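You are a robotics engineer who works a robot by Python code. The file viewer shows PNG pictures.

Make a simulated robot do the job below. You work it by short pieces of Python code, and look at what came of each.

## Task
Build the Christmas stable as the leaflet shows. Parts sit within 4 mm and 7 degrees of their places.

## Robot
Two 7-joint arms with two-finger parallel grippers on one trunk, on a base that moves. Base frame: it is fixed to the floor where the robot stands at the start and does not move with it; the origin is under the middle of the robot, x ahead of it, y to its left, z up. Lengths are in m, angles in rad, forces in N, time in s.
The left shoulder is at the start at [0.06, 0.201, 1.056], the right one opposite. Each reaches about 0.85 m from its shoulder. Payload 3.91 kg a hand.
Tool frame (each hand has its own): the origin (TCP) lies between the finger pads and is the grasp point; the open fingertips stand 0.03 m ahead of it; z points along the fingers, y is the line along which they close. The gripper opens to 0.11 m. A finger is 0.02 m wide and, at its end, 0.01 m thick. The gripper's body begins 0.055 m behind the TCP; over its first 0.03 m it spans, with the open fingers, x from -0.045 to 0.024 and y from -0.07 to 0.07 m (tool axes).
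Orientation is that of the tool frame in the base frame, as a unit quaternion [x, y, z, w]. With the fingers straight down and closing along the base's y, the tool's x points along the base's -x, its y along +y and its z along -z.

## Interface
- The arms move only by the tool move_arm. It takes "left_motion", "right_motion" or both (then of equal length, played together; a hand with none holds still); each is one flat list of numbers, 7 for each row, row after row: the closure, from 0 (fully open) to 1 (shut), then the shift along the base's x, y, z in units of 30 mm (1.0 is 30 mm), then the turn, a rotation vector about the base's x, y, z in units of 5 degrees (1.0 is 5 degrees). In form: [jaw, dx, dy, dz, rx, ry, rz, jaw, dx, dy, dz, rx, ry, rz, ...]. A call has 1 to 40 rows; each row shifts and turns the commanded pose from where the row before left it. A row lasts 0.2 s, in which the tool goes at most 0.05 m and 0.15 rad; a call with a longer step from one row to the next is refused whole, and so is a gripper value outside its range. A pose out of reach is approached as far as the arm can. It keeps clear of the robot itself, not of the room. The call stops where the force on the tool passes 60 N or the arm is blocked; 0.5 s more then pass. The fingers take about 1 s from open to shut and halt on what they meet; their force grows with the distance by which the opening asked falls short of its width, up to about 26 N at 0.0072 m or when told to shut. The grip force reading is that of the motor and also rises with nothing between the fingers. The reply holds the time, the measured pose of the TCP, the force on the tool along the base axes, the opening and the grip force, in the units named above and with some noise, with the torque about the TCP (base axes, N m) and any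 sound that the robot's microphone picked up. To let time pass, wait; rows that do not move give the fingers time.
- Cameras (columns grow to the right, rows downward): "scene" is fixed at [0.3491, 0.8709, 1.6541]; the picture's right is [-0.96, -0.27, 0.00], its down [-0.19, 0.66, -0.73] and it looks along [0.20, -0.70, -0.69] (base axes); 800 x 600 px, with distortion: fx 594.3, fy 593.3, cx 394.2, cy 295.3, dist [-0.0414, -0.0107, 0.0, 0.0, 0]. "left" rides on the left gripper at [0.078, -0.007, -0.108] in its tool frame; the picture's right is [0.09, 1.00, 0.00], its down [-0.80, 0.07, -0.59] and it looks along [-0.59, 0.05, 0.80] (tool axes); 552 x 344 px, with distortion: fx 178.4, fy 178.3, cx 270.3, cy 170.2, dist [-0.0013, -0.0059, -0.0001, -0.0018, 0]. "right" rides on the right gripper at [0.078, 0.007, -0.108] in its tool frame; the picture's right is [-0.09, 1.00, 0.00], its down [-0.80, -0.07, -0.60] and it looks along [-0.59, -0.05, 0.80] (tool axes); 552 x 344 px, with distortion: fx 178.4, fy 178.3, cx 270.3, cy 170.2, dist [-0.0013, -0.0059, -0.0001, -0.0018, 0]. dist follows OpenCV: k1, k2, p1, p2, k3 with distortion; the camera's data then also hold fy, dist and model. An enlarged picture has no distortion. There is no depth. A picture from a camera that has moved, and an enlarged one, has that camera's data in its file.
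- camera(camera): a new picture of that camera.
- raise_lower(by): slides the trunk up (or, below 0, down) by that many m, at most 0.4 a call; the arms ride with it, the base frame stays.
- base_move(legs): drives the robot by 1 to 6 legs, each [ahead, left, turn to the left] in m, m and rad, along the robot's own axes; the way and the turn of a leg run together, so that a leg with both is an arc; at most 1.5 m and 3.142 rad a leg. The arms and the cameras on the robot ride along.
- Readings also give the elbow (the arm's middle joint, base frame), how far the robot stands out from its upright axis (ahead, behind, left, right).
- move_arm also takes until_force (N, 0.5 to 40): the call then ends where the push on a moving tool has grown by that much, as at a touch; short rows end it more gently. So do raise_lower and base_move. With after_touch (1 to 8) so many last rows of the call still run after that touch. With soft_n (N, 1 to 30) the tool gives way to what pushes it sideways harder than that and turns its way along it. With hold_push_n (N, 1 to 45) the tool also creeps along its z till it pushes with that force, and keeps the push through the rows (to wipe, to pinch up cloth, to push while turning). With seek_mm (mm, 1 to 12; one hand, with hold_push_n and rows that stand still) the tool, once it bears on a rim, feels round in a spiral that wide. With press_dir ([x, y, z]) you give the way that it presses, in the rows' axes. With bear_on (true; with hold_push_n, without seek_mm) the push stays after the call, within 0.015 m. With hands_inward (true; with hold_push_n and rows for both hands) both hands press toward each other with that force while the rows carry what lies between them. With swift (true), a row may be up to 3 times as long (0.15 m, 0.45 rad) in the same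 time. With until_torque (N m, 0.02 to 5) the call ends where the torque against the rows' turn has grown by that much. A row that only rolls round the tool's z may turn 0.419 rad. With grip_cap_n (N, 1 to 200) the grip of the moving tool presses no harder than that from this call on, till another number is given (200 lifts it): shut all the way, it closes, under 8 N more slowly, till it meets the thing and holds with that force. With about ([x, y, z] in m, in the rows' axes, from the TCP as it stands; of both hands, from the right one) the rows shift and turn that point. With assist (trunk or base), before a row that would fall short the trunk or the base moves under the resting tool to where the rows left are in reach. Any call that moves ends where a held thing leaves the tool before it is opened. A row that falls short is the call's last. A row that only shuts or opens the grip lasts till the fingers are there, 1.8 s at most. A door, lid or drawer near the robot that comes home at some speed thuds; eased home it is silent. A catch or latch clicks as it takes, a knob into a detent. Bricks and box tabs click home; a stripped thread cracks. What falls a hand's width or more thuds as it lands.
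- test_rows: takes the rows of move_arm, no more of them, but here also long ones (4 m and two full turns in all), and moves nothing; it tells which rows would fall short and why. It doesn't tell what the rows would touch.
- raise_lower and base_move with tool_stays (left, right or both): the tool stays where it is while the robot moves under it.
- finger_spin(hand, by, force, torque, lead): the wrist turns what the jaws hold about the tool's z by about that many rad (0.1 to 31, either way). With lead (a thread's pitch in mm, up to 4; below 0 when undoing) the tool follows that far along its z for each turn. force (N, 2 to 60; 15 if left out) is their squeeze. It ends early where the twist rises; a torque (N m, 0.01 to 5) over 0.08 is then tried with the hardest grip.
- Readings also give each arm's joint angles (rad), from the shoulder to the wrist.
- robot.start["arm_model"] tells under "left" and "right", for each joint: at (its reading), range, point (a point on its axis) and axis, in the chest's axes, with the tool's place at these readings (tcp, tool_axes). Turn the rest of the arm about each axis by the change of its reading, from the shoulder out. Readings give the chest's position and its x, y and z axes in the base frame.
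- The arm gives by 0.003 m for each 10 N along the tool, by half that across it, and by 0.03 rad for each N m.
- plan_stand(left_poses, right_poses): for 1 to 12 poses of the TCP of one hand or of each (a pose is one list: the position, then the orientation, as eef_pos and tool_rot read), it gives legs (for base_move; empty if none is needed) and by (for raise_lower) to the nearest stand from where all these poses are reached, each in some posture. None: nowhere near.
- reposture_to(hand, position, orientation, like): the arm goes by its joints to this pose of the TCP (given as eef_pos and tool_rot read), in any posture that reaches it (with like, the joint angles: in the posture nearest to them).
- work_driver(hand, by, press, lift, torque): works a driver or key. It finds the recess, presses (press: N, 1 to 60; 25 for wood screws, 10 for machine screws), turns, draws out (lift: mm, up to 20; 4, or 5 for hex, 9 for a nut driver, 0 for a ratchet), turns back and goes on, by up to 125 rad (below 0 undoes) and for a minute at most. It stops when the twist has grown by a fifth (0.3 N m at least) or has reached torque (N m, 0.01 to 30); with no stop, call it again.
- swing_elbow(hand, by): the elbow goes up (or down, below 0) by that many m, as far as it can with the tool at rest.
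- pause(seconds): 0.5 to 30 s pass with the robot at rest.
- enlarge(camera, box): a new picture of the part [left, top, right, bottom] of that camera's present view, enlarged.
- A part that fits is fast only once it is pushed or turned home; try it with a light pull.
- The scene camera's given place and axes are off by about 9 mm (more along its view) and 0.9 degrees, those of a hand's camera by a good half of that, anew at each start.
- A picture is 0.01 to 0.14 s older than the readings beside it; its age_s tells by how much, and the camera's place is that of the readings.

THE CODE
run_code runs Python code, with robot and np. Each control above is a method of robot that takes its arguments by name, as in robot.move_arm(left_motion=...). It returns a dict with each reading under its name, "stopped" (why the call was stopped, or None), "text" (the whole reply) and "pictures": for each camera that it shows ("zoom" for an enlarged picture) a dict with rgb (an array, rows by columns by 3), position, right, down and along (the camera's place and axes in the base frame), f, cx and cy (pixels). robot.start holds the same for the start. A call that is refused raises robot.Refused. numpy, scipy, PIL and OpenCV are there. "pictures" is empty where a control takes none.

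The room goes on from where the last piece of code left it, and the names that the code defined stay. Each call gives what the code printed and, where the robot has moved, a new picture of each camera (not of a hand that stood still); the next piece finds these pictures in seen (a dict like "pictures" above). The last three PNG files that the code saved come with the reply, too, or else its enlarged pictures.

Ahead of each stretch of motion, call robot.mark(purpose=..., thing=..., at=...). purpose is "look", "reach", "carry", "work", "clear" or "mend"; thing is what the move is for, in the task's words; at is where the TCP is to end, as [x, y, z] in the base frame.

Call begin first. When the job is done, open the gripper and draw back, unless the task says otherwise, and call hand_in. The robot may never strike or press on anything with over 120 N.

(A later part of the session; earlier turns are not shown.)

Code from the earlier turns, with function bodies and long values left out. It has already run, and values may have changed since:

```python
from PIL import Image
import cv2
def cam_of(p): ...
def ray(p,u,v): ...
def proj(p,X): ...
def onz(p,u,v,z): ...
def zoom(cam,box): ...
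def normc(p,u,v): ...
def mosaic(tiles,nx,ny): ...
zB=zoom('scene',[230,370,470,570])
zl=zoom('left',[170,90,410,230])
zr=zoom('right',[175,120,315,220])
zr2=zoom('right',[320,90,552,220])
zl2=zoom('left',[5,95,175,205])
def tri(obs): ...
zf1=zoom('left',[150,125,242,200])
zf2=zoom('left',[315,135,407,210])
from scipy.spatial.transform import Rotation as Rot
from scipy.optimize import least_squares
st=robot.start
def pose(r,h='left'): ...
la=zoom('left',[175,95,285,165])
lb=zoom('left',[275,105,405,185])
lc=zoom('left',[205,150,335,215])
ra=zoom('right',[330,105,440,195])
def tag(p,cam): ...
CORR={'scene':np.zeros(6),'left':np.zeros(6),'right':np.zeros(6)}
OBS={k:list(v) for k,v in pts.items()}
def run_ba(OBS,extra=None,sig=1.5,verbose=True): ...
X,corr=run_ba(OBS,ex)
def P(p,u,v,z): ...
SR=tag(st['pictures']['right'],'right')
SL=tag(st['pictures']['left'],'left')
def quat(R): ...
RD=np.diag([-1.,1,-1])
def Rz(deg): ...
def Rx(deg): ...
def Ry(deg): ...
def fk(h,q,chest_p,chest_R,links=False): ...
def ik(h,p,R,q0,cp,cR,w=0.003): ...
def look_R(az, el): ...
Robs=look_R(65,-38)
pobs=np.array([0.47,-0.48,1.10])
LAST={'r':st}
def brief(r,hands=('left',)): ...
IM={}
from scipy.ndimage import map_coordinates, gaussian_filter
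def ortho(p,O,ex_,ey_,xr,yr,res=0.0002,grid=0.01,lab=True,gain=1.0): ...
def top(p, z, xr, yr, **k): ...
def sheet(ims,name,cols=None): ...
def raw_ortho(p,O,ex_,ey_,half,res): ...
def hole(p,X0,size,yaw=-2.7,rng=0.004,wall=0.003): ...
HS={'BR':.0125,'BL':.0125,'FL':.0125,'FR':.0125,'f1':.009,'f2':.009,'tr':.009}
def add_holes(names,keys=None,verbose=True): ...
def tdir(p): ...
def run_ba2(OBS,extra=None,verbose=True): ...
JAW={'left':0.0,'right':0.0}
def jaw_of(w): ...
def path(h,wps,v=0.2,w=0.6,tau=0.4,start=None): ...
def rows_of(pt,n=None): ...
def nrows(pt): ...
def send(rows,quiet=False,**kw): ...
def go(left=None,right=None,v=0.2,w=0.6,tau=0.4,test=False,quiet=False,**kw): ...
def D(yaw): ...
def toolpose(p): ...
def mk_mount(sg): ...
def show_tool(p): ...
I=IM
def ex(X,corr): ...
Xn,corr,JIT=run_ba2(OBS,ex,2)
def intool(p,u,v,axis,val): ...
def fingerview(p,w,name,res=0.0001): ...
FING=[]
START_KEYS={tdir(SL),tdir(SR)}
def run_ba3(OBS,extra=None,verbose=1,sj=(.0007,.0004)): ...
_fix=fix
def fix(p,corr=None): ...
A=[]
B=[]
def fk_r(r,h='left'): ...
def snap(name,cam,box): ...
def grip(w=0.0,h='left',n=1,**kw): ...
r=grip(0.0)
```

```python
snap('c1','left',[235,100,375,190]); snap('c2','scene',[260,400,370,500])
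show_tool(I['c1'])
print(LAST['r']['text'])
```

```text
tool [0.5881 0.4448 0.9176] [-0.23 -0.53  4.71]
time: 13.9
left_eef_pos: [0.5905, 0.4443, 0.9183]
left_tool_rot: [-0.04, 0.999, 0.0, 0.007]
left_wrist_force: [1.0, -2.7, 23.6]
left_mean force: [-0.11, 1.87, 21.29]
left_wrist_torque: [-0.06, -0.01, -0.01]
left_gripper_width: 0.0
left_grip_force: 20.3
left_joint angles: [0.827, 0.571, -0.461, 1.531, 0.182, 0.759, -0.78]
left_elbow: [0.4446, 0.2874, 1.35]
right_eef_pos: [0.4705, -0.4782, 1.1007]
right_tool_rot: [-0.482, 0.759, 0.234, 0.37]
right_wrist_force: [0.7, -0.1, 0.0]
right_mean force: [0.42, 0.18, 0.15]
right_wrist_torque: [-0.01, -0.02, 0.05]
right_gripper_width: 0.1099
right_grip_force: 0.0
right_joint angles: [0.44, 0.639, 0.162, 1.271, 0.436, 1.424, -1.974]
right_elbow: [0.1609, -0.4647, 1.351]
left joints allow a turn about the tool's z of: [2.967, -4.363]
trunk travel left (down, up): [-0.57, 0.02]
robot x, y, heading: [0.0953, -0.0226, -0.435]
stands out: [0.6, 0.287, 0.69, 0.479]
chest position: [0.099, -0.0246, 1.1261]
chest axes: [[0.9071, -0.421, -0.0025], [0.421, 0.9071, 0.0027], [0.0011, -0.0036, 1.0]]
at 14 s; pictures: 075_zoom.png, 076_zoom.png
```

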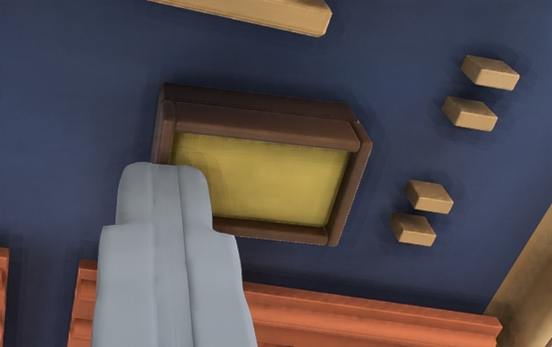

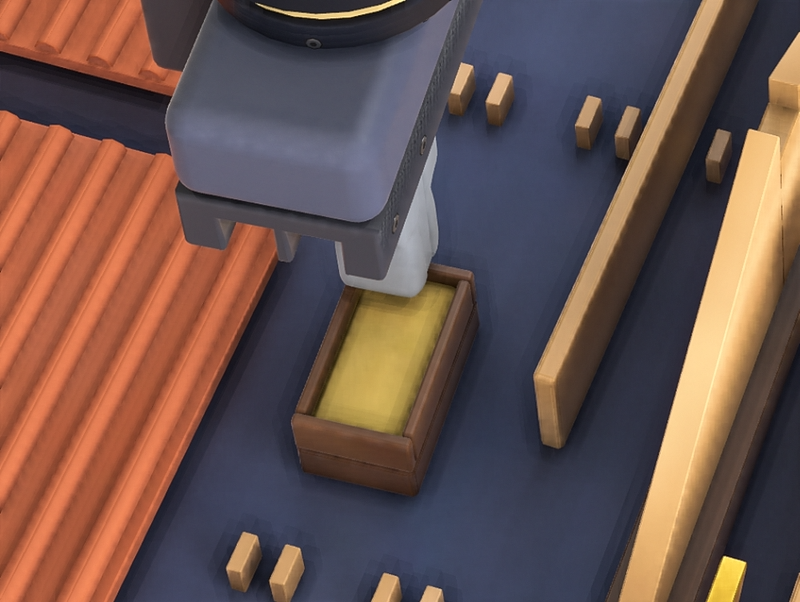

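```python
sheet([top(p,0.891,(0.555,0.62),(0.425,0.51),res=0.00015,grid=0.005) for p in (I['c2'],IM['c1'])],'o1.png',3)
sheet([top(p,0.878,(0.54,0.64),(0.49,0.57),res=0.0002,grid=0.005) for p in (I['c2'],IM['c1'],zB)],'o2.png',3)
```

```text
at 14 s; pictures: o1.png, o2.png
```

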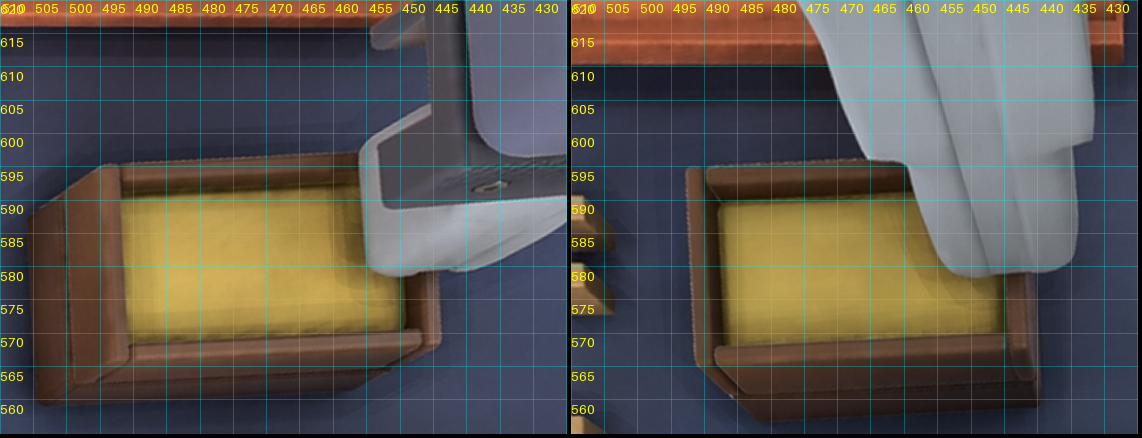

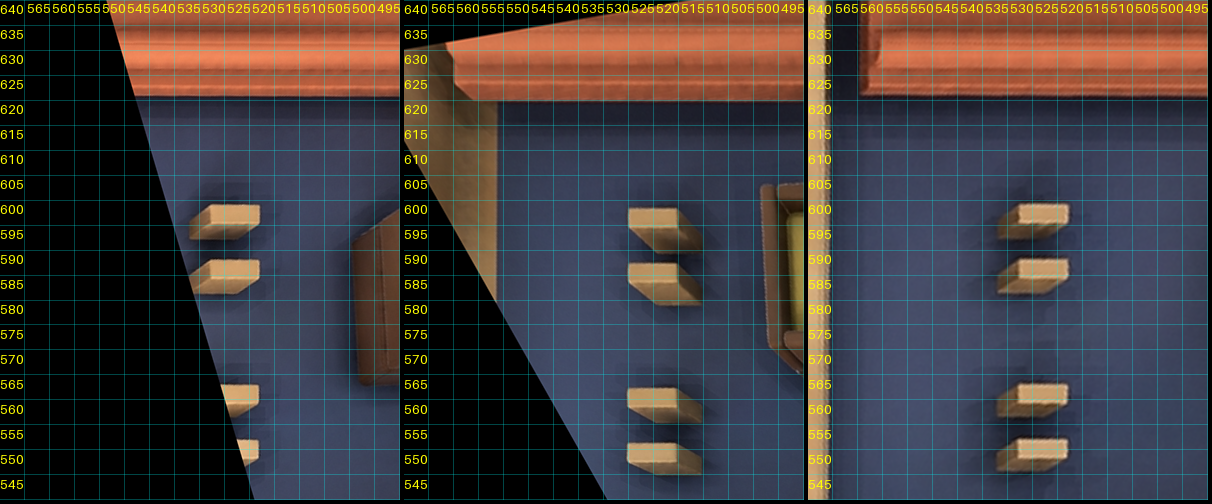

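```python
CMD={'left':(np.array([0.5872,0.4455,0.909]),D(4.3)),'right':(pobs,Robs)}
def go(left=None,right=None,v=0.2,w=0.6,tau=0.4,test=False,quiet=False,cmd=False,**kw):
    pts_={h:path(h,x,v,w,tau,start=CMD[h] if cmd else None) for h,x in (('left',left),('right',right)) if x}
    n=max(nrows(p) for p in pts_.values()); rows={h:rows_of(p,n) for h,p in pts_.items()}
    if test:
        print(n,robot.test_rows(**{h+'_motion':[float(x) for x in np.ravel(v_)] for h,v_ in rows.items()})['text']); return
    r=send(rows,quiet,**kw)
    for h,p in pts_.items(): CMD[h]=(p['P'][-1],p['R'][-1].as_matrix()) if not r['stopped'] else pose(r,h)
    return r
def brief(r,hands=('left',)):
    s=f"t={r['time']} stopped={r['stopped']}"
    for h in hands:
        p,R=pose(r,h); e=Rot.from_matrix(R@RD.T).as_euler('xyz',degrees=True)
        s+=f"\n {h} p={p} rpy={e.round(2)} F={r[h+'_wrist_force']} T={r[h+'_wrist_torque']} w={r[h+'_gripper_width']} g={r[h+'_grip_force']}"
    extra=[l for l in r['text'].split('\n') if not any(l.startswith(k) for k in ('time','left_','right_','trunk travel','robot x','stands out','chest','left joints','right joints'))]
    if 'left_mean force' in r: extra.append('meanF '+str([r[h+'_mean force'] for h in hands]))
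    print(s,*extra,sep=' | ')
robot.mark(purpose='mend',thing='manger',at=[0.581,0.468,0.935])
r=go([([0.5872,0.4455,0.932],None,0.0,0.06),([0.5872,0.4455,0.935],None,0.072,0.02),([0.581,0.468,0.935],D(3),0.072,0.05)],cmd=True)
snap('c3','left',[200,95,360,195]); show_tool(I['c3'])
sheet([top(p,0.891,(0.555,0.62),(0.425,0.51),res=0.00015,grid=0.005) for p in (IM['c3'],)],'o1.png',3)
```

```text
t=15.8 stopped=None
 left p=[0.5828 0.4687 0.9351] rpy=[0.   0.   3.32] F=[-0.3, 0.4, -0.3] T=[0.02, -0.01, 0.03] w=0.0722 g=0.2
tool [0.5824 0.4682 0.9344] [-0.02 -0.01  3.26]
at 16 s; pictures: scene, left, o1.png
```

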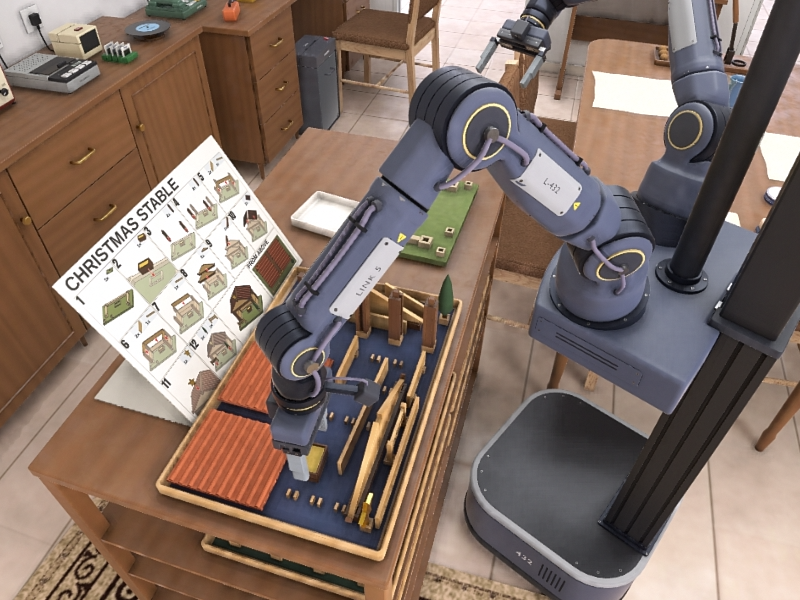

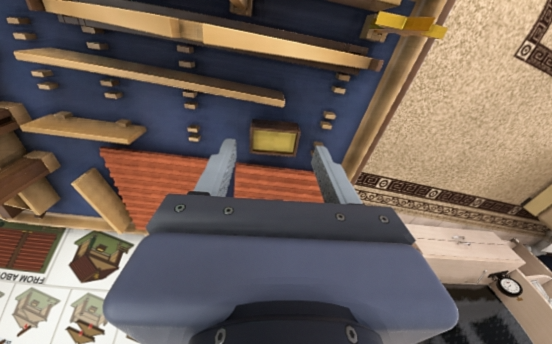

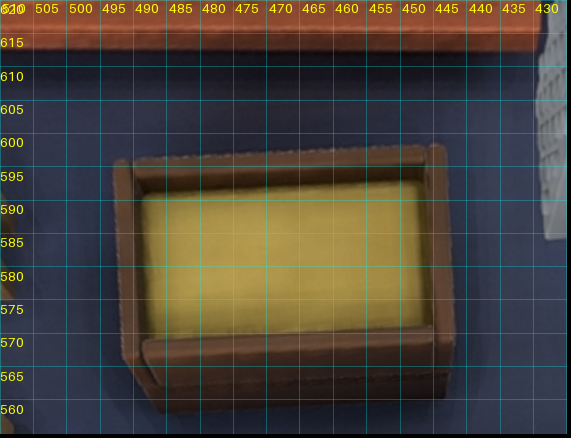

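```python
robot.mark(purpose='reach',thing='manger',at=[0.5825,0.468,0.909])
r=go([([0.5826,0.468,0.909],None,None,0.05)],tau=0.2,until_force=6)
if not r['stopped']:
    r=grip(0.0)
    snap('c4','left',[200,95,360,195]); show_tool(I['c4'])
    snap('c5','left',[0,0,200,170]);
```

```text
t=17.3 stopped=None
 left p=[0.5812 0.4663 0.9087] rpy=[0.   0.   3.32] F=[-1.1, 0.3, -0.3] T=[0.0, -0.01, 0.02] w=0.0722 g=0.0
t=18.8 stopped=None
 left p=[0.5816 0.4659 0.9096] rpy=[-0.11  0.    3.32] F=[0.1, 0.5, 1.6] T=[0.08, 0.03, 0.02] w=0.0489 g=26.5 | meanF [[-0.33, 0.18, 0.97]]
tool [0.5801 0.467  0.9096] [-0.07 -0.01  3.21]
at 19 s; pictures: scene, left, 082_zoom.png, 083_zoom.png
```

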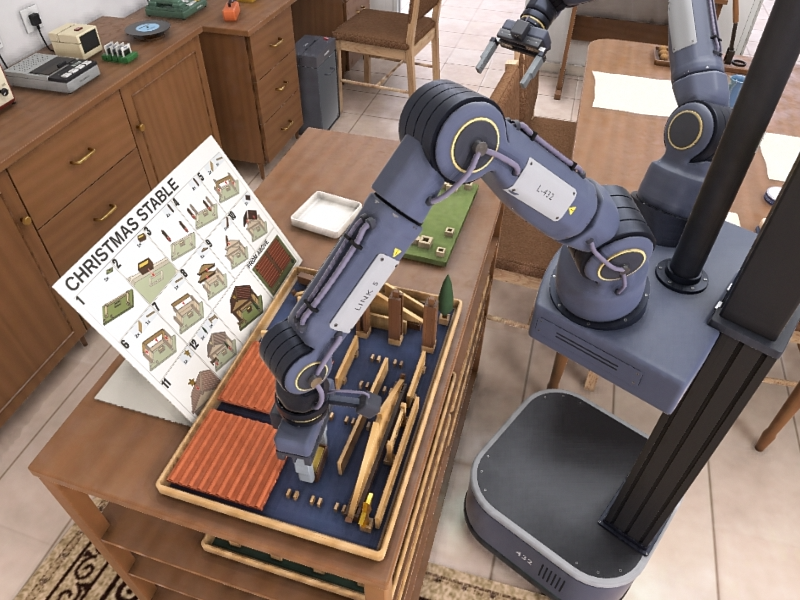

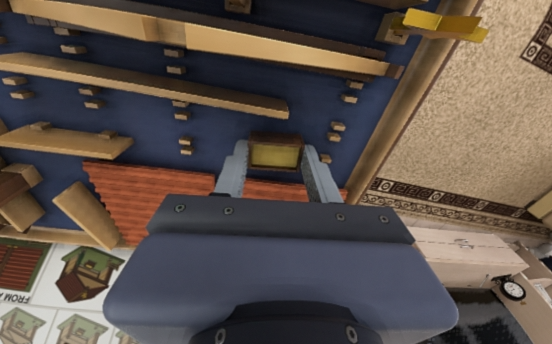

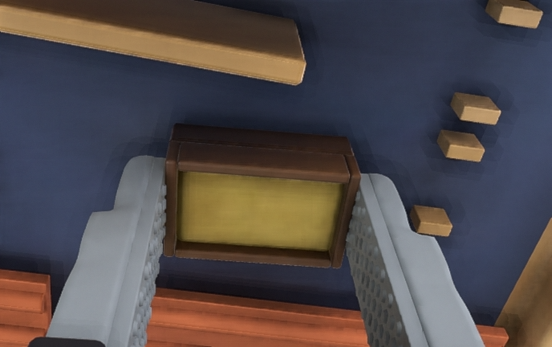

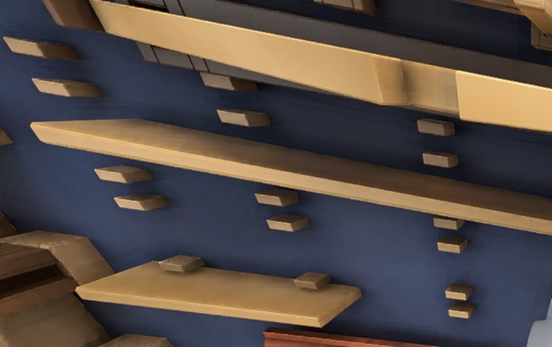

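```python
sheet([top(I[n],0.878,(0.54,0.61),(0.505,0.535),res=0.0001,grid=0.005) for n in ('b1','c1','c3','c4')],'o2.png')
def handview(p,z,xr,yr,**k):
    """plane tool z = const, in tool axes; up = -x_tool, left = +y_tool"""
    q={a_:b_ for a_,b_ in p.items()}; q['jit']=np.zeros(6); t,R=toolpose(p)
    return ortho(q,t+R[:,2]*z,R[:,1],R[:,0],(yr[1],yr[0]),(xr[0],xr[1]),**k)
sheet([handview(I['c4'],z,(-0.025,0.025),(-0.035,0.035),res=0.00012,grid=0.005) for z in (0.018,)],'o1.png')
```

```text
at 19 s; pictures: o2.png, o1.png
```

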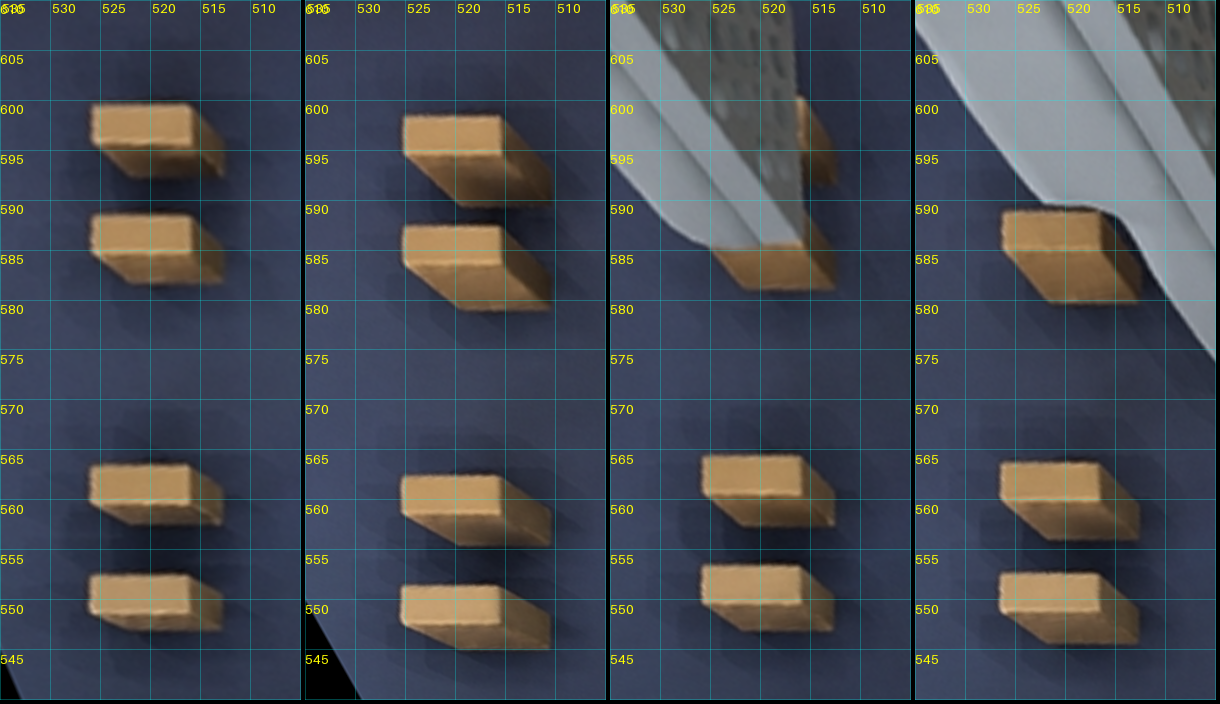

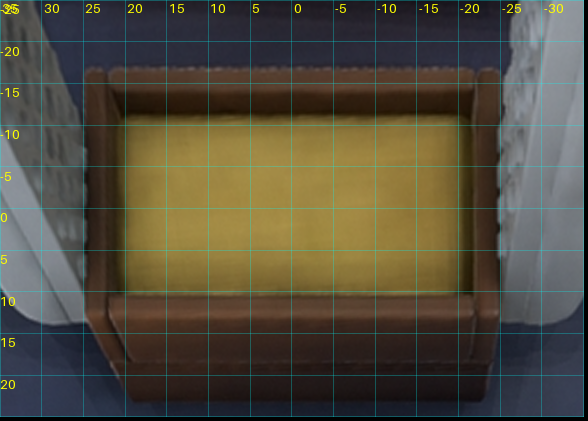

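```python
def ex(X,corr):
    o=[]
    for ks,s in ((('BR','BL','FL','FR'),0.0001),(('f1','f2','tr'),0.0001),(('pA','pB','pC','pD'),0.0003),([f'g{i}' for i in range(1,9)],0.0002)):
        z=np.array([X[k][2] for k in ks]); o+=list((z-z.mean())/s)
    for a_,b_,d in (('BR','BL',.22),('FR','FL',.22),('BL','FL',.11),('BR','FR',.11),('BL','FR',np.hypot(.22,.11)),('BR','FL',np.hypot(.22,.11)),('f1','f2',.07)):
        o.append((np.linalg.norm(X[a_]-X[b_])-d)/0.0001)
    return o
OBS['tr']=[o for o in OBS['tr'] if any(o[0] is I[n] for n in ('s1','zl2','a1','a5','a8'))]
X['tr']=X['tr'].copy(); add_holes(['b2','s1','a1','a5','a8','zl2','zr','a7'],verbose=False)
run_ba3(OBS,ex,1,sj=(.001,.0007))
def stable_frame():
    O=np.mean([X[k] for k in ('BR','BL','FL','FR')],0); d=X['BL']+X['FL']-X['BR']-X['FR']
    return O,np.degrees(np.arctan2(-d[0],d[1]))
SO,SY=stable_frame(); print(SO,SY)
def loc(Xw): return Rz(SY).T@(np.array(Xw)-SO)
def wld(l): return SO+Rz(SY)@np.array(l,float)
for k in HS: print(k,(loc(X[k])*1000).round(2))
def stop(p,z,xr,yr,**k): return ortho(p,wld([0,0,z]),Rz(SY)[:,1],Rz(SY)[:,0],(yr[1],yr[0]),(xr[1],xr[0]),**k)
sheet([stop(I[n],-0.008,(-0.02,0.03),(-0.035,0.035),res=0.00015,grid=0.005) for n in ('s1','a8','a5','b2','zl2','zr')],'o1.png',3)
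```

```text
BR [ 0.6503 -0.2943  0.8897] [0.7 0.6 1.2] [0.6, 0.1, 0.1, 0.2, 0.3, 0.3, 0.3]
BL [ 0.659  -0.0745  0.8899] [0.6 0.6 1.2] [0.1, 0.3, 0.1, 0.2, 0.1, 0.4]
FL [ 0.5491 -0.0701  0.8899] [0.6 0.5 1.2] [0.4, 0.3, 0.2, 0.3, 0.2, 0.4, 0.2]
FR [ 0.5403 -0.2899  0.8898] [0.7 0.5 1.2] [0.3, 0.1, 0.1, 0.2, 0.1, 0.2]
f1 [ 0.5117 -0.0483  0.8885] [0.6 0.5 1.2] [0.4, 0.6, 0.3, 0.3, 0.1, 0.1, 0.1]
f2 [ 0.509  -0.1183  0.8884] [0.6 0.5 1.2] [0.5, 0.7, 0.3, 0.3, 0.1, 0.2, 0.2]
tr [ 0.5058 -0.3039  0.8891] [0.7 0.6 1.2] [1.5, 0.8, 0.2, 0.3, 0.2, 0.4]
scene [-7.7 -4.  -8.   7.6  4.8 -1.6] +- [1.  1.4 1.2 1.5 1.5 1.5]
left [  5.4   3.8   1.5  -5.2   0.4 -13.1] +- [1.7 1.4 0.9 0.3 0.8 1.1]
right [-9.1  5.  -0.8 -0.7 -4.8  4.1] +- [1.6 1.6 1.3 0.9 1.4 0.9]
E [-0.88  0.32  0.33  0.71 28.2   9.89] fing 0.9
right [ 0.407 -0.596  1.106] [ 0.42 -0.34 -0.29  0.3  -0.02 -0.46]
left [0.491 0.085 1.345] [ 0.29  0.24 -0.2  -0.03  0.06 -0.72]
right [ 0.324 -0.219  1.36 ] [ 0.21  0.22  0.19 -0.08  0.34  0.23]
left [0.314 0.263 1.274] [ 0.7   0.01  0.07 -1.44  0.48 -0.23]
right [ 0.289 -0.082  1.291] [ 0.29  0.02  0.31 -0.5   0.39 -0.03]
left [0.514 0.436 1.106] [-0.44 -0.14 -0.17  0.05 -0.46  2.03]
[ 0.5997 -0.1822  0.8898] -2.2711131816388184
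BR [  55.   -110.01   -0.07]
BL [ 55.   109.99   0.06]
FL [-55.   110.02   0.07]
FR [ -55.   -109.99   -0.06]
f1 [-93.16 130.29  -1.34]
f2 [-93.15  60.28  -1.42]
tr [ -89.   -125.36   -0.71]
at 19 s; pictures: o1.png
```

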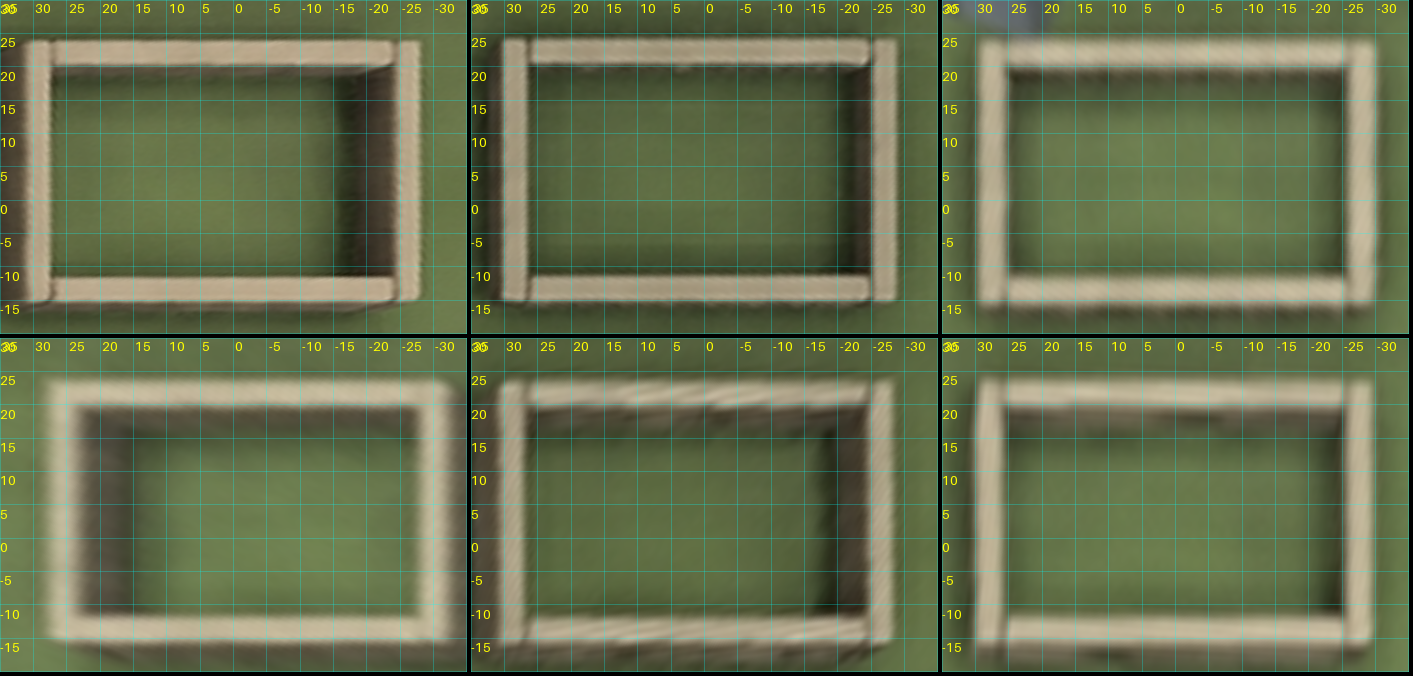

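```python
tgt=wld([0.0043,0,0]); Rt=D(SY); tgt=tgt-Rt@np.array([-0.0018,0,0]); tgt[2]=0.932
robot.mark(purpose='carry',thing='manger',at=list(tgt))
r=go([([0.581,0.466,0.95],None,None,0.12),([0.585,0.36,1.065],None),([0.60,0.06,1.065],Rt),([tgt[0],tgt[1]+0.01,0.99],Rt),(tgt,Rt,None,0.1)],v=0.22)
snap('d1','left',[195,95,355,195]); snap('d2','left',[340,20,490,130]); snap('d3','right',[225,40,335,115]); snap('d4','left',[80,10,230,120])
```

```text
t=23.9 stopped=None
 left p=[ 0.6009 -0.1819  0.9324] rpy=[-0.23 -0.   -2.29] F=[0.1, -0.7, 0.6] T=[0.0, 0.03, 0.0] w=0.0489 g=25.9
at 24 s; pictures: scene, left, 087_zoom.png, 088_zoom.png, 089_zoom.png
```

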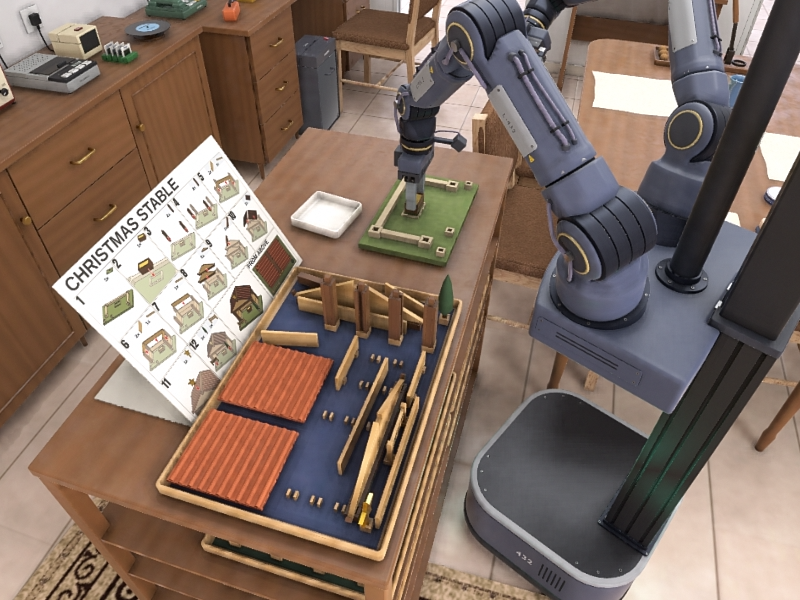

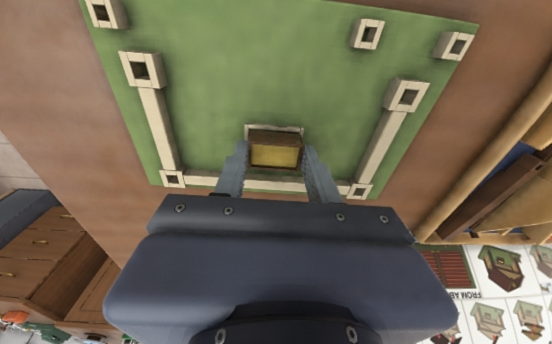

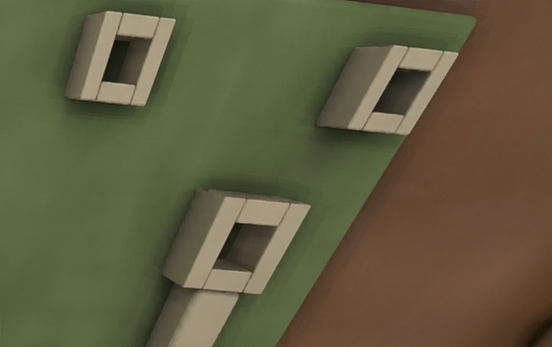

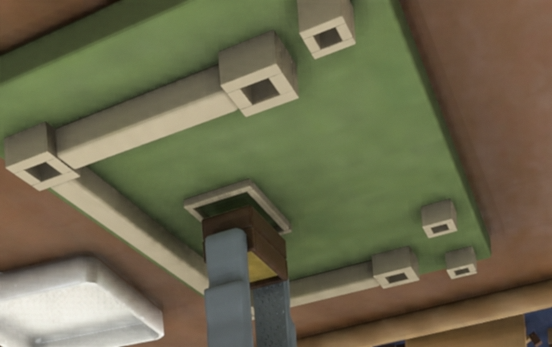

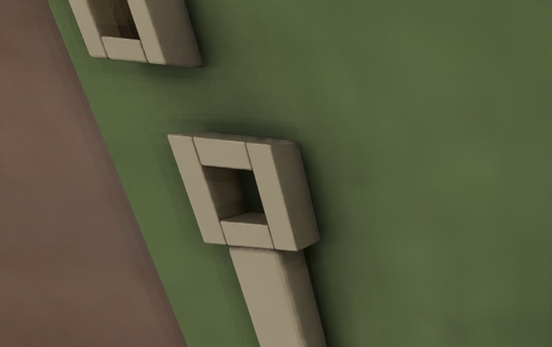

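```python
def full(cam):
    return tag(robot.camera(camera=cam)['pictures'][cam],cam)
def zoom_at(name,cam,Xw,wd=None,F=None):
    F=F or full(cam); h,w=F['rgb'].shape[:2]; wd=wd or w/6; ht=wd*h/w
    q=fix(F)
    if (np.array(Xw)-q['position'])@q['along']<0.02: return None
    u,v=proj(q,Xw)
    if not(0<u<w and 0<v<h): return None
    l=np.clip(u-wd/2,0,w-wd); t=np.clip(v-ht/2,0,h-ht)
    return snap(name,cam,[l,t,l+wd,t+ht])
CNT=[0]
def auto_holes(cam,keys=None,add=True):
    F=full(cam); out={}; CNT[0]+=1
    for k in keys or HS:
        p=zoom_at(f'h{CNT[0]}{k}',cam,X[k],F=F)
        if p is None: continue
        h=hole(p,X[k],HS[k],yaw=SY)
        if h is None or h[3]<0.8 or max(abs(np.array(h[2])-HS[k]))>0.0009: continue
        out[k]=(p,*h[0]); print(k,((h[1]-X[k])*1000).round(2)[:2],(np.array(h[2])*1000).round(1),round(float(h[3]),2),end='; ')
        if add: OBS[k].append(out[k])
    print(); return out
o=auto_holes('left')
def ex(X,corr):
    o=[]
    for ks,s in ((('BR','BL','FL','FR'),0.0001),(('f1','f2'),0.0001),(('pA','pB','pC','pD'),0.0003),([f'g{i}' for i in range(1,9)],0.0002)):
        z=np.array([X[k][2] for k in ks]); o+=list((z-z.mean())/s)
    for a_,b_,d in (('BR','BL',.22),('FR','FL',.22),('BL','FL',.11),('BR','FR',.11),('BL','FR',np.hypot(.22,.11)),('BR','FL',np.hypot(.22,.11)),('f1','f2',.07)):
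        o.append((np.linalg.norm(X[a_]-X[b_])-d)/0.0001)
    return o
o=auto_holes('right')
run_ba3(OBS,ex,1,sj=(.001,.001)); SO,SY=stable_frame(); print(SO,SY)
def truepose(p):
    t,R=toolpose(p); j=JIT.get(tdir(p),np.zeros(6)); dR=Rot.from_rotvec(j[:3]).as_matrix()
    return p['position']+j[3:]+dR@(t-p['position']),dR@R
def show_true(p):
    t,R=truepose(p); print('true tool',t,'local',(loc(t)*1000).round(2),Rot.from_matrix(Rz(-SY)@R@RD.T).as_euler('xyz',degrees=True).round(2))
show_true(I['d1'])
sheet([handview(I['d1'],0.018,(-0.025,0.035),(-0.035,0.035),res=0.00012,grid=0.005),stop(I['d1'],-0.0092,(-0.025,0.035),(-0.035,0.035),res=0.00012,grid=0.005)],'o1.png')
```

```text
BR [ 0.52 -1.34] [12.6 12.6] 0.95; BL [ 0.74 -0.81] [12.5 12.6] 0.95; FL [ 0.54 -0.56] [12.6 12.6] 0.93; FR [ 0.31 -1.43] [12.6 12.6] 0.95; f1 [ 0.52 -1.24] [9.  8.9] 0.94; f2 [ 0.48 -1.26] [8.9 8.9] 0.93; 
BR [-0.02  0.3 ] [12.5 12.4] 0.95; FL [-0.98  0.5 ] [12.4 12. ] 0.93; FR [-0.37  0.47] [12.5 12.4] 0.95; f1 [-1.13 -1.  ] [8.8 8.5] 0.93; f2 [-1.01 -0.58] [8.8 8.5] 0.94; tr [-0.19  1.78] [8.8 8.7] 0.95; 
BR [ 0.6504 -0.295   0.8902] [0.7 0.6 1.2] [0.1, 0.3, 0.1, 0.2, 0.3, 0.1, 0.2, 0.1, 0.2]
BL [ 0.6591 -0.0752  0.8902] [0.6 0.6 1.2] [0.1, 0.3, 0.1, 0.1, 0.2, 0.2, 0.1]
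FL [ 0.5492 -0.0707  0.8902] [0.6 0.6 1.2] [0.0, 0.3, 0.2, 0.0, 0.1, 0.2, 0.2, 0.2, 0.4]
FR [ 0.5404 -0.2906  0.8902] [0.6 0.6 1.2] [0.0, 0.1, 0.1, 0.1, 0.2, 0.1, 0.1, 0.1]
f1 [ 0.512  -0.0492  0.8881] [0.6 0.6 1.2] [0.2, 0.2, 0.4, 0.1, 0.2, 0.2, 0.1, 0.0, 0.1]
f2 [ 0.5093 -0.1192  0.8881] [0.6 0.6 1.2] [0.1, 0.2, 0.3, 0.1, 0.1, 0.1, 0.1, 0.0, 0.2]
tr [ 0.5059 -0.3041  0.8903] [0.7 0.6 1.2] [0.1, 0.1, 0.1, 0.0, 0.1, 0.1, 0.1]
scene [-5.5 -3.6 -7.7  7.   7.  -0.6] +- [1.  1.3 1.1 1.5 1.5 1.5]
left [  4.3   2.7   0.8  -5.    0.1 -12.9] +- [1.2 1.1 0.9 0.2 0.8 1.1]
right [-9.2  3.8 -2.1 -0.6 -4.7  4.5] +- [1.2 1.4 1.  0.9 1.3 0.9]
E [-0.95  0.11  0.19  0.66 28.35  9.89] fing 0.7
right [ 0.407 -0.596  1.106] [-0.5  -0.14  0.09  0.24  0.25 -0.32]
left [0.491 0.085 1.345] [ 0.31  0.38 -0.44  0.05 -0.18 -0.61]
right [ 0.324 -0.219  1.36 ] [ 0.15 -0.12  0.22  0.12  0.37  0.47]
left [0.314 0.263 1.274] [ 0.36  0.17 -0.01 -1.56  0.31 -0.41]
right [ 0.289 -0.082  1.291] [ 0.33  0.01  0.23 -0.62  0.05  0.2 ]
left [ 0.524 -0.185  1.038] [ 0.03 -0.39  0.48 -0.32  0.37  0.14]
right [ 0.407 -0.595  1.107] [ 0.58 -0.1  -0.59  0.21  0.   -0.76]
left [0.514 0.436 1.106] [-0.34 -0.12 -0.16  0.19 -1.04  1.92]
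[ 0.5998 -0.1829  0.8902] -2.2860333253643845
true tool [ 0.6015 -0.1812  0.9298] local [ 1.69  1.74 39.6 ] [-0.21  0.02 -0.04]
at 24 s; pictures: o1.png
```

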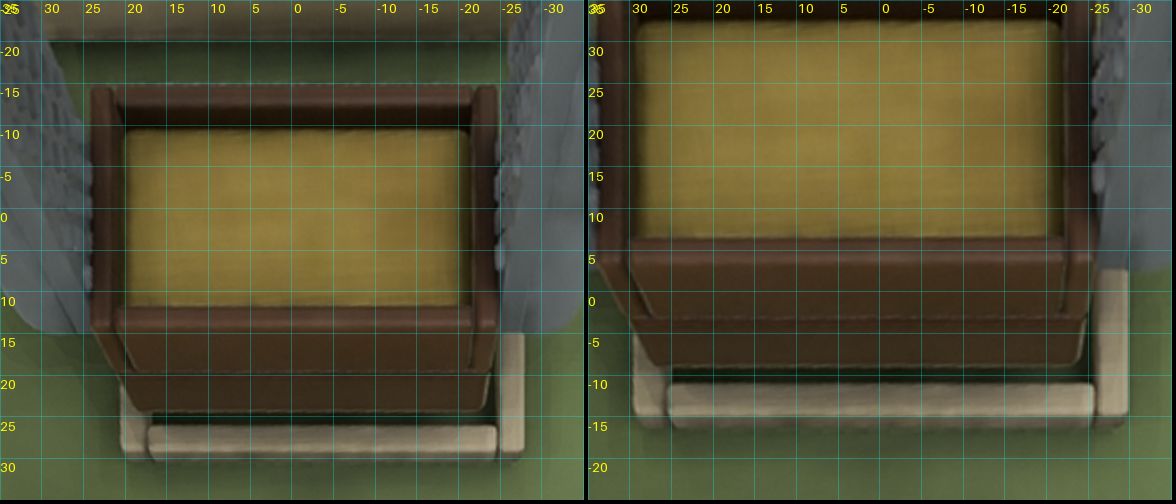

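```python
from scipy.spatial import ConvexHull
class Solid:
    def __init__(s,V,use=True):
        s.V=np.array(V,float); s.use=use; H=ConvexHull(s.V); eq=[]
        for e in H.equations:
            if not any(np.allclose(e,q,atol=1e-7) for q in eq): eq.append(e)
        s.eq=np.array(eq); on=np.abs(s.V@s.eq[:,:3].T+s.eq[:,3])<1e-7; s.E=[]
        for i in range(len(s.V)):
            for j in range(i):
                f=np.where(on[i]&on[j])[0]
                if len(f)>=2: s.E.append((i,j,f[0],f[1]))
def box(lo,hi,use=True):
    return Solid([[x,y,z] for x in (lo[0],hi[0]) for y in (lo[1],hi[1]) for z in (lo[2],hi[2])],use)
def cbox(c,s,use=True): return box(np.array(c)-np.array(s)/2,np.array(c)+np.array(s)/2,use)
def blocked(sol,C,Pts,shr=0.00015):
    d=Pts-C; n=sol.eq[:,:3]; num=-(n@C+sol.eq[:,3]+shr); den=d@n.T
    with np.errstate(divide='ignore',invalid='ignore'): t=num/den
    t0=np.where(den<0,t,-np.inf).max(1); t1=np.where(den>0,t,np.inf).min(1)
    return (np.maximum(t0,0)<np.minimum(t1,1))
def fingers(w):
    o=[]
    for sg in (-1,1):
        a_,b_=sorted((sg*(w/2+0.0006),sg*(w/2+0.0115))); o.append(box([-.0108,a_,0.0],[.0108,b_,0.029],False))
        a_,b_=sorted((sg*(w/2+0.0006),sg*(w/2+0.016))); o.append(box([-.0125,a_,-0.06],[.0125,b_,0.012],False))
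    o.append(box([-.03,-.072,-.2],[.025,.072,-.054],False))
    return o
def vis_edges(q,model,t,R,occ=(),step=0.0007,allE=False):
    C=R.T@(q['position']-t); out=[]
    for s in model:
        if not s.use: continue
        front=s.eq[:,:3]@C+s.eq[:,3]>0
        for i,j,f0,f1 in s.E:
            if not(front[f0] or front[f1]): continue
            L=np.linalg.norm(s.V[i]-s.V[j]); n=max(4,int(L/step)); m=min(0.25,0.001/L)
            Pm=s.V[i]+np.linspace(m,1-m,n)[:,None]*(s.V[j]-s.V[i]); ok=np.ones(n,bool)
            for s2 in model:
                if s2 is not s: ok&=~blocked(s2,C,Pm)
            Pw=Pm@R.T+t
            for so,to,Ro in occ:
                for s2 in so: ok&=~blocked(s2,Ro.T@(q['position']-to),(Pw-to)@Ro,0)
            uv=proj(q,Pw); h,w=q['rgb'].shape[:2]; ok&=(uv[:,0]>3)&(uv[:,1]>3)&(uv[:,0]<w-4)&(uv[:,1]<h-4)&((Pw-q['position'])@q['along']>0.01)
            if ok.sum()>=3: out.append((Pm[ok],uv[ok],front[f0]!=front[f1]))
    return out
def fit(model,t,R,pics,occ=(),dof=(1,1,1,1,1,1),prior=(.004,.03),ranges=(.003,.0015,.0008,.0006),seg=0.012,win=0.4,verbose=True):
    t0,R0=np.array(t,float),R.copy(); x=np.zeros(6); qs=[fix(p) for p in pics]; dof=np.array(dof,bool)
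    gs=[cv2.GaussianBlur(np.sqrt(p['rgb'].astype(np.float32)),(0,0),0.7) for p in pics]
    def TR(x): return t0+x[:3],Rot.from_rotvec(x[3:]).as_matrix()@R0
    for rg in ranges:
        t,R=TR(x); M=[]
        for qi,(q,g) in enumerate(zip(qs,gs)):
            for Pm,uv,sil in vis_edges(q,model,t,R,occ):
                dv=uv[-1]-uv[0]
                if np.linalg.norm(dv)<3: continue
                nrm=np.array([-dv[1],dv[0]])/np.linalg.norm(dv); sc=q['f']/((Pm[0]@R.T+t-q['position'])@q['along']); rp=max(2.0,rg*sc)
                ns=max(1,int(round(len(Pm)*0.0007/seg)))
                for idx in np.array_split(np.arange(len(Pm)),ns):
                    offs=np.arange(-rp-1,rp+1.01,0.25); pp=(uv[idx][:,None,:]+offs[None,:,None]*nrm).astype(np.float32)
                    pr=cv2.remap(g,pp[...,0],pp[...,1],cv2.INTER_LINEAR,borderMode=cv2.BORDER_REPLICATE).mean(0)
                    gm=np.linalg.norm(np.gradient(pr,axis=0),axis=1)*4; gm=gaussian_filter(gm,1.5); sc_=gm*np.exp(-0.5*(offs/(0.8*rp))**2)
                    pk=[k for k in range(1,len(gm)-1) if gm[k]>=gm[k-1] and gm[k]>gm[k+1]]
                    if not pk: continue
                    k=max(pk,key=lambda k:sc_[k])
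                    if gm[k]<0.1: continue
                    o=offs[k]+0.25*0.5*(gm[k-1]-gm[k+1])/(gm[k-1]-2*gm[k]+gm[k+1]-1e-9); Pc=Pm[idx].mean(0)
                    wt=min(1,gm[k]/0.6)*(1 if sil else win)*min(1,len(idx)/8)**0.5
                    M.append((qi,Pc,nrm,proj(q,Pc@R.T+t)@nrm+o,wt/np.hypot(0.5,0.00012*sc),sc))
        if not M: print('no edges'); return t,R
        qi=np.array([m[0] for m in M]); Pc=np.array([m[1] for m in M]); N=np.array([m[2] for m in M]); tg=np.array([m[3] for m in M]); W=np.array([m[4] for m in M]); SC=np.array([m[5] for m in M])
        def f(y,raw=False):
            xx=np.zeros(6); xx[dof]=y; t,R=TR(xx); e=np.zeros(len(M))
            for k,q in enumerate(qs):
                m=qi==k
                if m.any(): e[m]=(proj(q,Pc[m]@R.T+t)*N[m]).sum(1)-tg[m]
            if raw: return e
            return np.concatenate([e*W,(xx/np.array([prior[0]]*3+[prior[1]]*3))[dof]])
        s=least_squares(f,x[dof],loss='cauchy',f_scale=1.5 if rg<0.002 else 4,x_scale=np.array([.001]*3+[.01]*3)[dof]); x[dof]=s.x
    t,R=TR(x)
    if verbose:
        e=f(s.x,True)/SC*1000; sd=np.sqrt(np.diag(np.linalg.inv(s.jac.T@s.jac)))
        print('fit n',[int((qi==k).sum()) for k in range(len(qs))],'med mm',[round(float(np.median(abs(e[qi==k]))),2) for k in range(len(qs)) if (qi==k).any()],'sd',(sd*1000).round(2))
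    return t,R
def overlay(p,items,occ=(),crop=None,scale=2,gain=1.25):
    q=fix(p); im=(255*(p['rgb']/255.)**(1/gain)).astype(np.uint8); im=cv2.resize(im,None,fx=scale,fy=scale,interpolation=cv2.INTER_CUBIC); allp=[]
    for (model,t,R),col in zip(items,[(0,255,255),(255,0,255),(255,255,0),(255,60,60),(255,255,255)]*4):
        for Pm,uv,sil in vis_edges(q,model,t,R,occ,step=0.001):
            u=(uv+0.5)*scale-0.5; allp.append(u)
            for a_ in u: cv2.circle(im,(int(round(a_[0]*16)),int(round(a_[1]*16))),10,col,-1,cv2.LINE_AA,4)
    Ip=Image.fromarray(im)
    if crop and allp:
        a_=np.concatenate(allp); lo=np.maximum(a_.min(0)-crop,0); hi=np.minimum(a_.max(0)+crop,[Ip.width,Ip.height]); Ip=Ip.crop((*lo.astype(int),*hi.astype(int)))
    return Ip
def rep(name,t,R,ref=None):
    print(name,'world',t,'local',(loc(t)*1000).round(2),'rpy',Rot.from_matrix(Rz(-SY)@R).as_euler('xyz',degrees=True).round(2))
def hand_occ(p,w): 
    t,R=truepose(p); return (fingers(w),t,R)
zoom_at('d5','right',wld([0,0,0.01])); zoom_at('d6','scene',wld([0,0,0.01]))
JIT[tdir(I['d5'])]
MANG=[box([-.015,-.025,0],[.015,.025,.024])]
tt,RR=truepose(I['d1']); occ=[hand_occ(I['d1'],0.05)]
t,R=fit(MANG,tt+RR@np.array([-.002,0,0.044]),Rz(SY),[I['d1'],I['d5'],I['d6']],occ,prior=(.004,.01)); rep('manger',t,R)
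FRM=[box([-.0194,-.0294,-.005],[.0194,.0294,0])]
sheet([overlay(I[n],[(MANG,t,R)],occ,crop=60,scale=s) for n,s in (('d1',2),('d5',3),('d6',3))],'o1.png')
```

```text
fit n [20, 12, 18] med mm [0.17, 0.46, 0.15] sd [0.12 0.16 0.16 8.02 8.74 5.02]
manger world [ 0.6022 -0.1804  0.8844] local [ 2.3   2.53 -5.77] rpy [2.38 3.36 0.67]
at 24 s; pictures: o1.png
```

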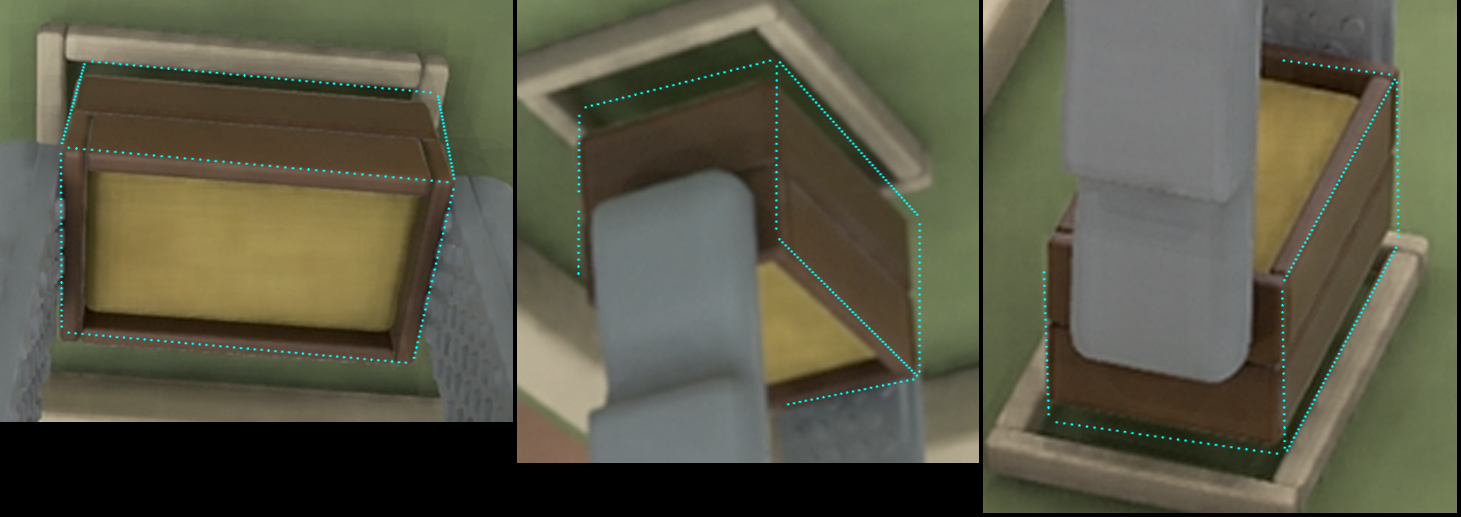

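```python
MANG=[box([-.015,-.025,-.012],[.015,.025,0]),box([-.0145,-.0245,-.022],[.0145,.0245,-.012])]
t,R=fit(MANG,tt+RR@np.array([-.002,0,0.0205]),RR@RD.T,[I['d1'],I['d5'],I['d6']],occ,dof=(1,1,1,0,0,1),prior=(.002,.01),ranges=(.0015,.001,.0006)); rep('manger',t,R)
sheet([overlay(I[n],[(MANG,t,R)],occ,crop=60,scale=s) for n,s in (('d1',2),('d5',3),('d6',3))],'o1.png')
print(RR.T@(t-tt))
```

```text
fit n [24, 24, 22] med mm [0.23, 0.48, 0.28] sd [0.1  0.1  0.15 4.12]
manger world [ 0.6028 -0.1815  0.9095] local [ 2.91  1.49 19.35] rpy [-0.21  0.02  0.18]
[-0.0012 -0.0002  0.0203]
at 24 s; pictures: o1.png
```

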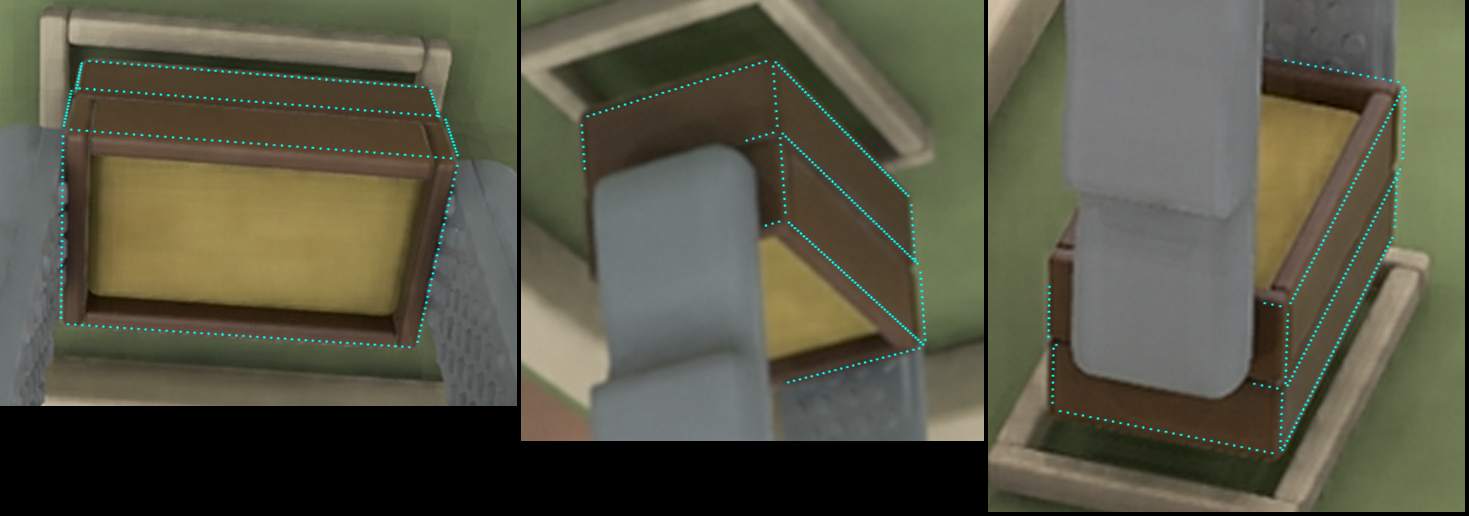

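```python
def rel(steps,h='left',jaw=None,local=True,**kw):
    """steps: (dx,dy,dz[,rx,ry,rz]) in mm / degrees, one row each"""
    Q=Rz(SY) if local else np.eye(3); rows=[]; p,R=CMD[h]
    for s in steps:
        d=Q@np.array(s[:3],float)/1000; rv=Q@np.radians(np.array(s[3:6],float)) if len(s)>3 else np.zeros(3)
        rows.append([JAW[h] if jaw is None else jaw_of(jaw),*(d/0.03),*(rv/np.radians(5))]); p=p+d; R=Rot.from_rotvec(rv).as_matrix()@R
    p0=np.array(LAST['r'][h+'_eef_pos']); r=send({h:np.array(rows)},**kw)
    CMD[h]=(p,R) if not r['stopped'] else pose(r,h)
    print('  moved',(Q.T@(np.array(r[h+'_eef_pos'])-p0)*1000).round(1)); return r
r=rel([(0.7,-0.75,-2),(0.7,-0.75,-2)]+[(0,0,-2)]*5,until_force=4)
zoom_at('d5','right',wld([0,0,0.0])); zoom_at('d6','scene',wld([0,0,0.0])); zoom_at('d1','left',wld([0,0,0.0]),wd=130)
```

```text
t=25.7 stopped=stopped in row 7 (left hand): the force on the tool changed by as much as was asked; the commanded pose now lies on the row's line, as far along as the tool got
 left p=[ 0.6037 -0.1838  0.921 ] rpy=[-0.23  0.11 -2.41] F=[-0.2, 1.3, 0.2] T=[0.02, 0.02, -0.02] w=0.0489 g=26.1 | stopped in row 7 (left hand): the force on the tool changed by as much as was asked; the commanded pose now lies on the row's line, as far along as the tool got
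  moved [  2.9  -1.8 -11.4]
at 26 s; pictures: scene, left, 113_zoom.png, 115_zoom.png, 117_zoom.png
```

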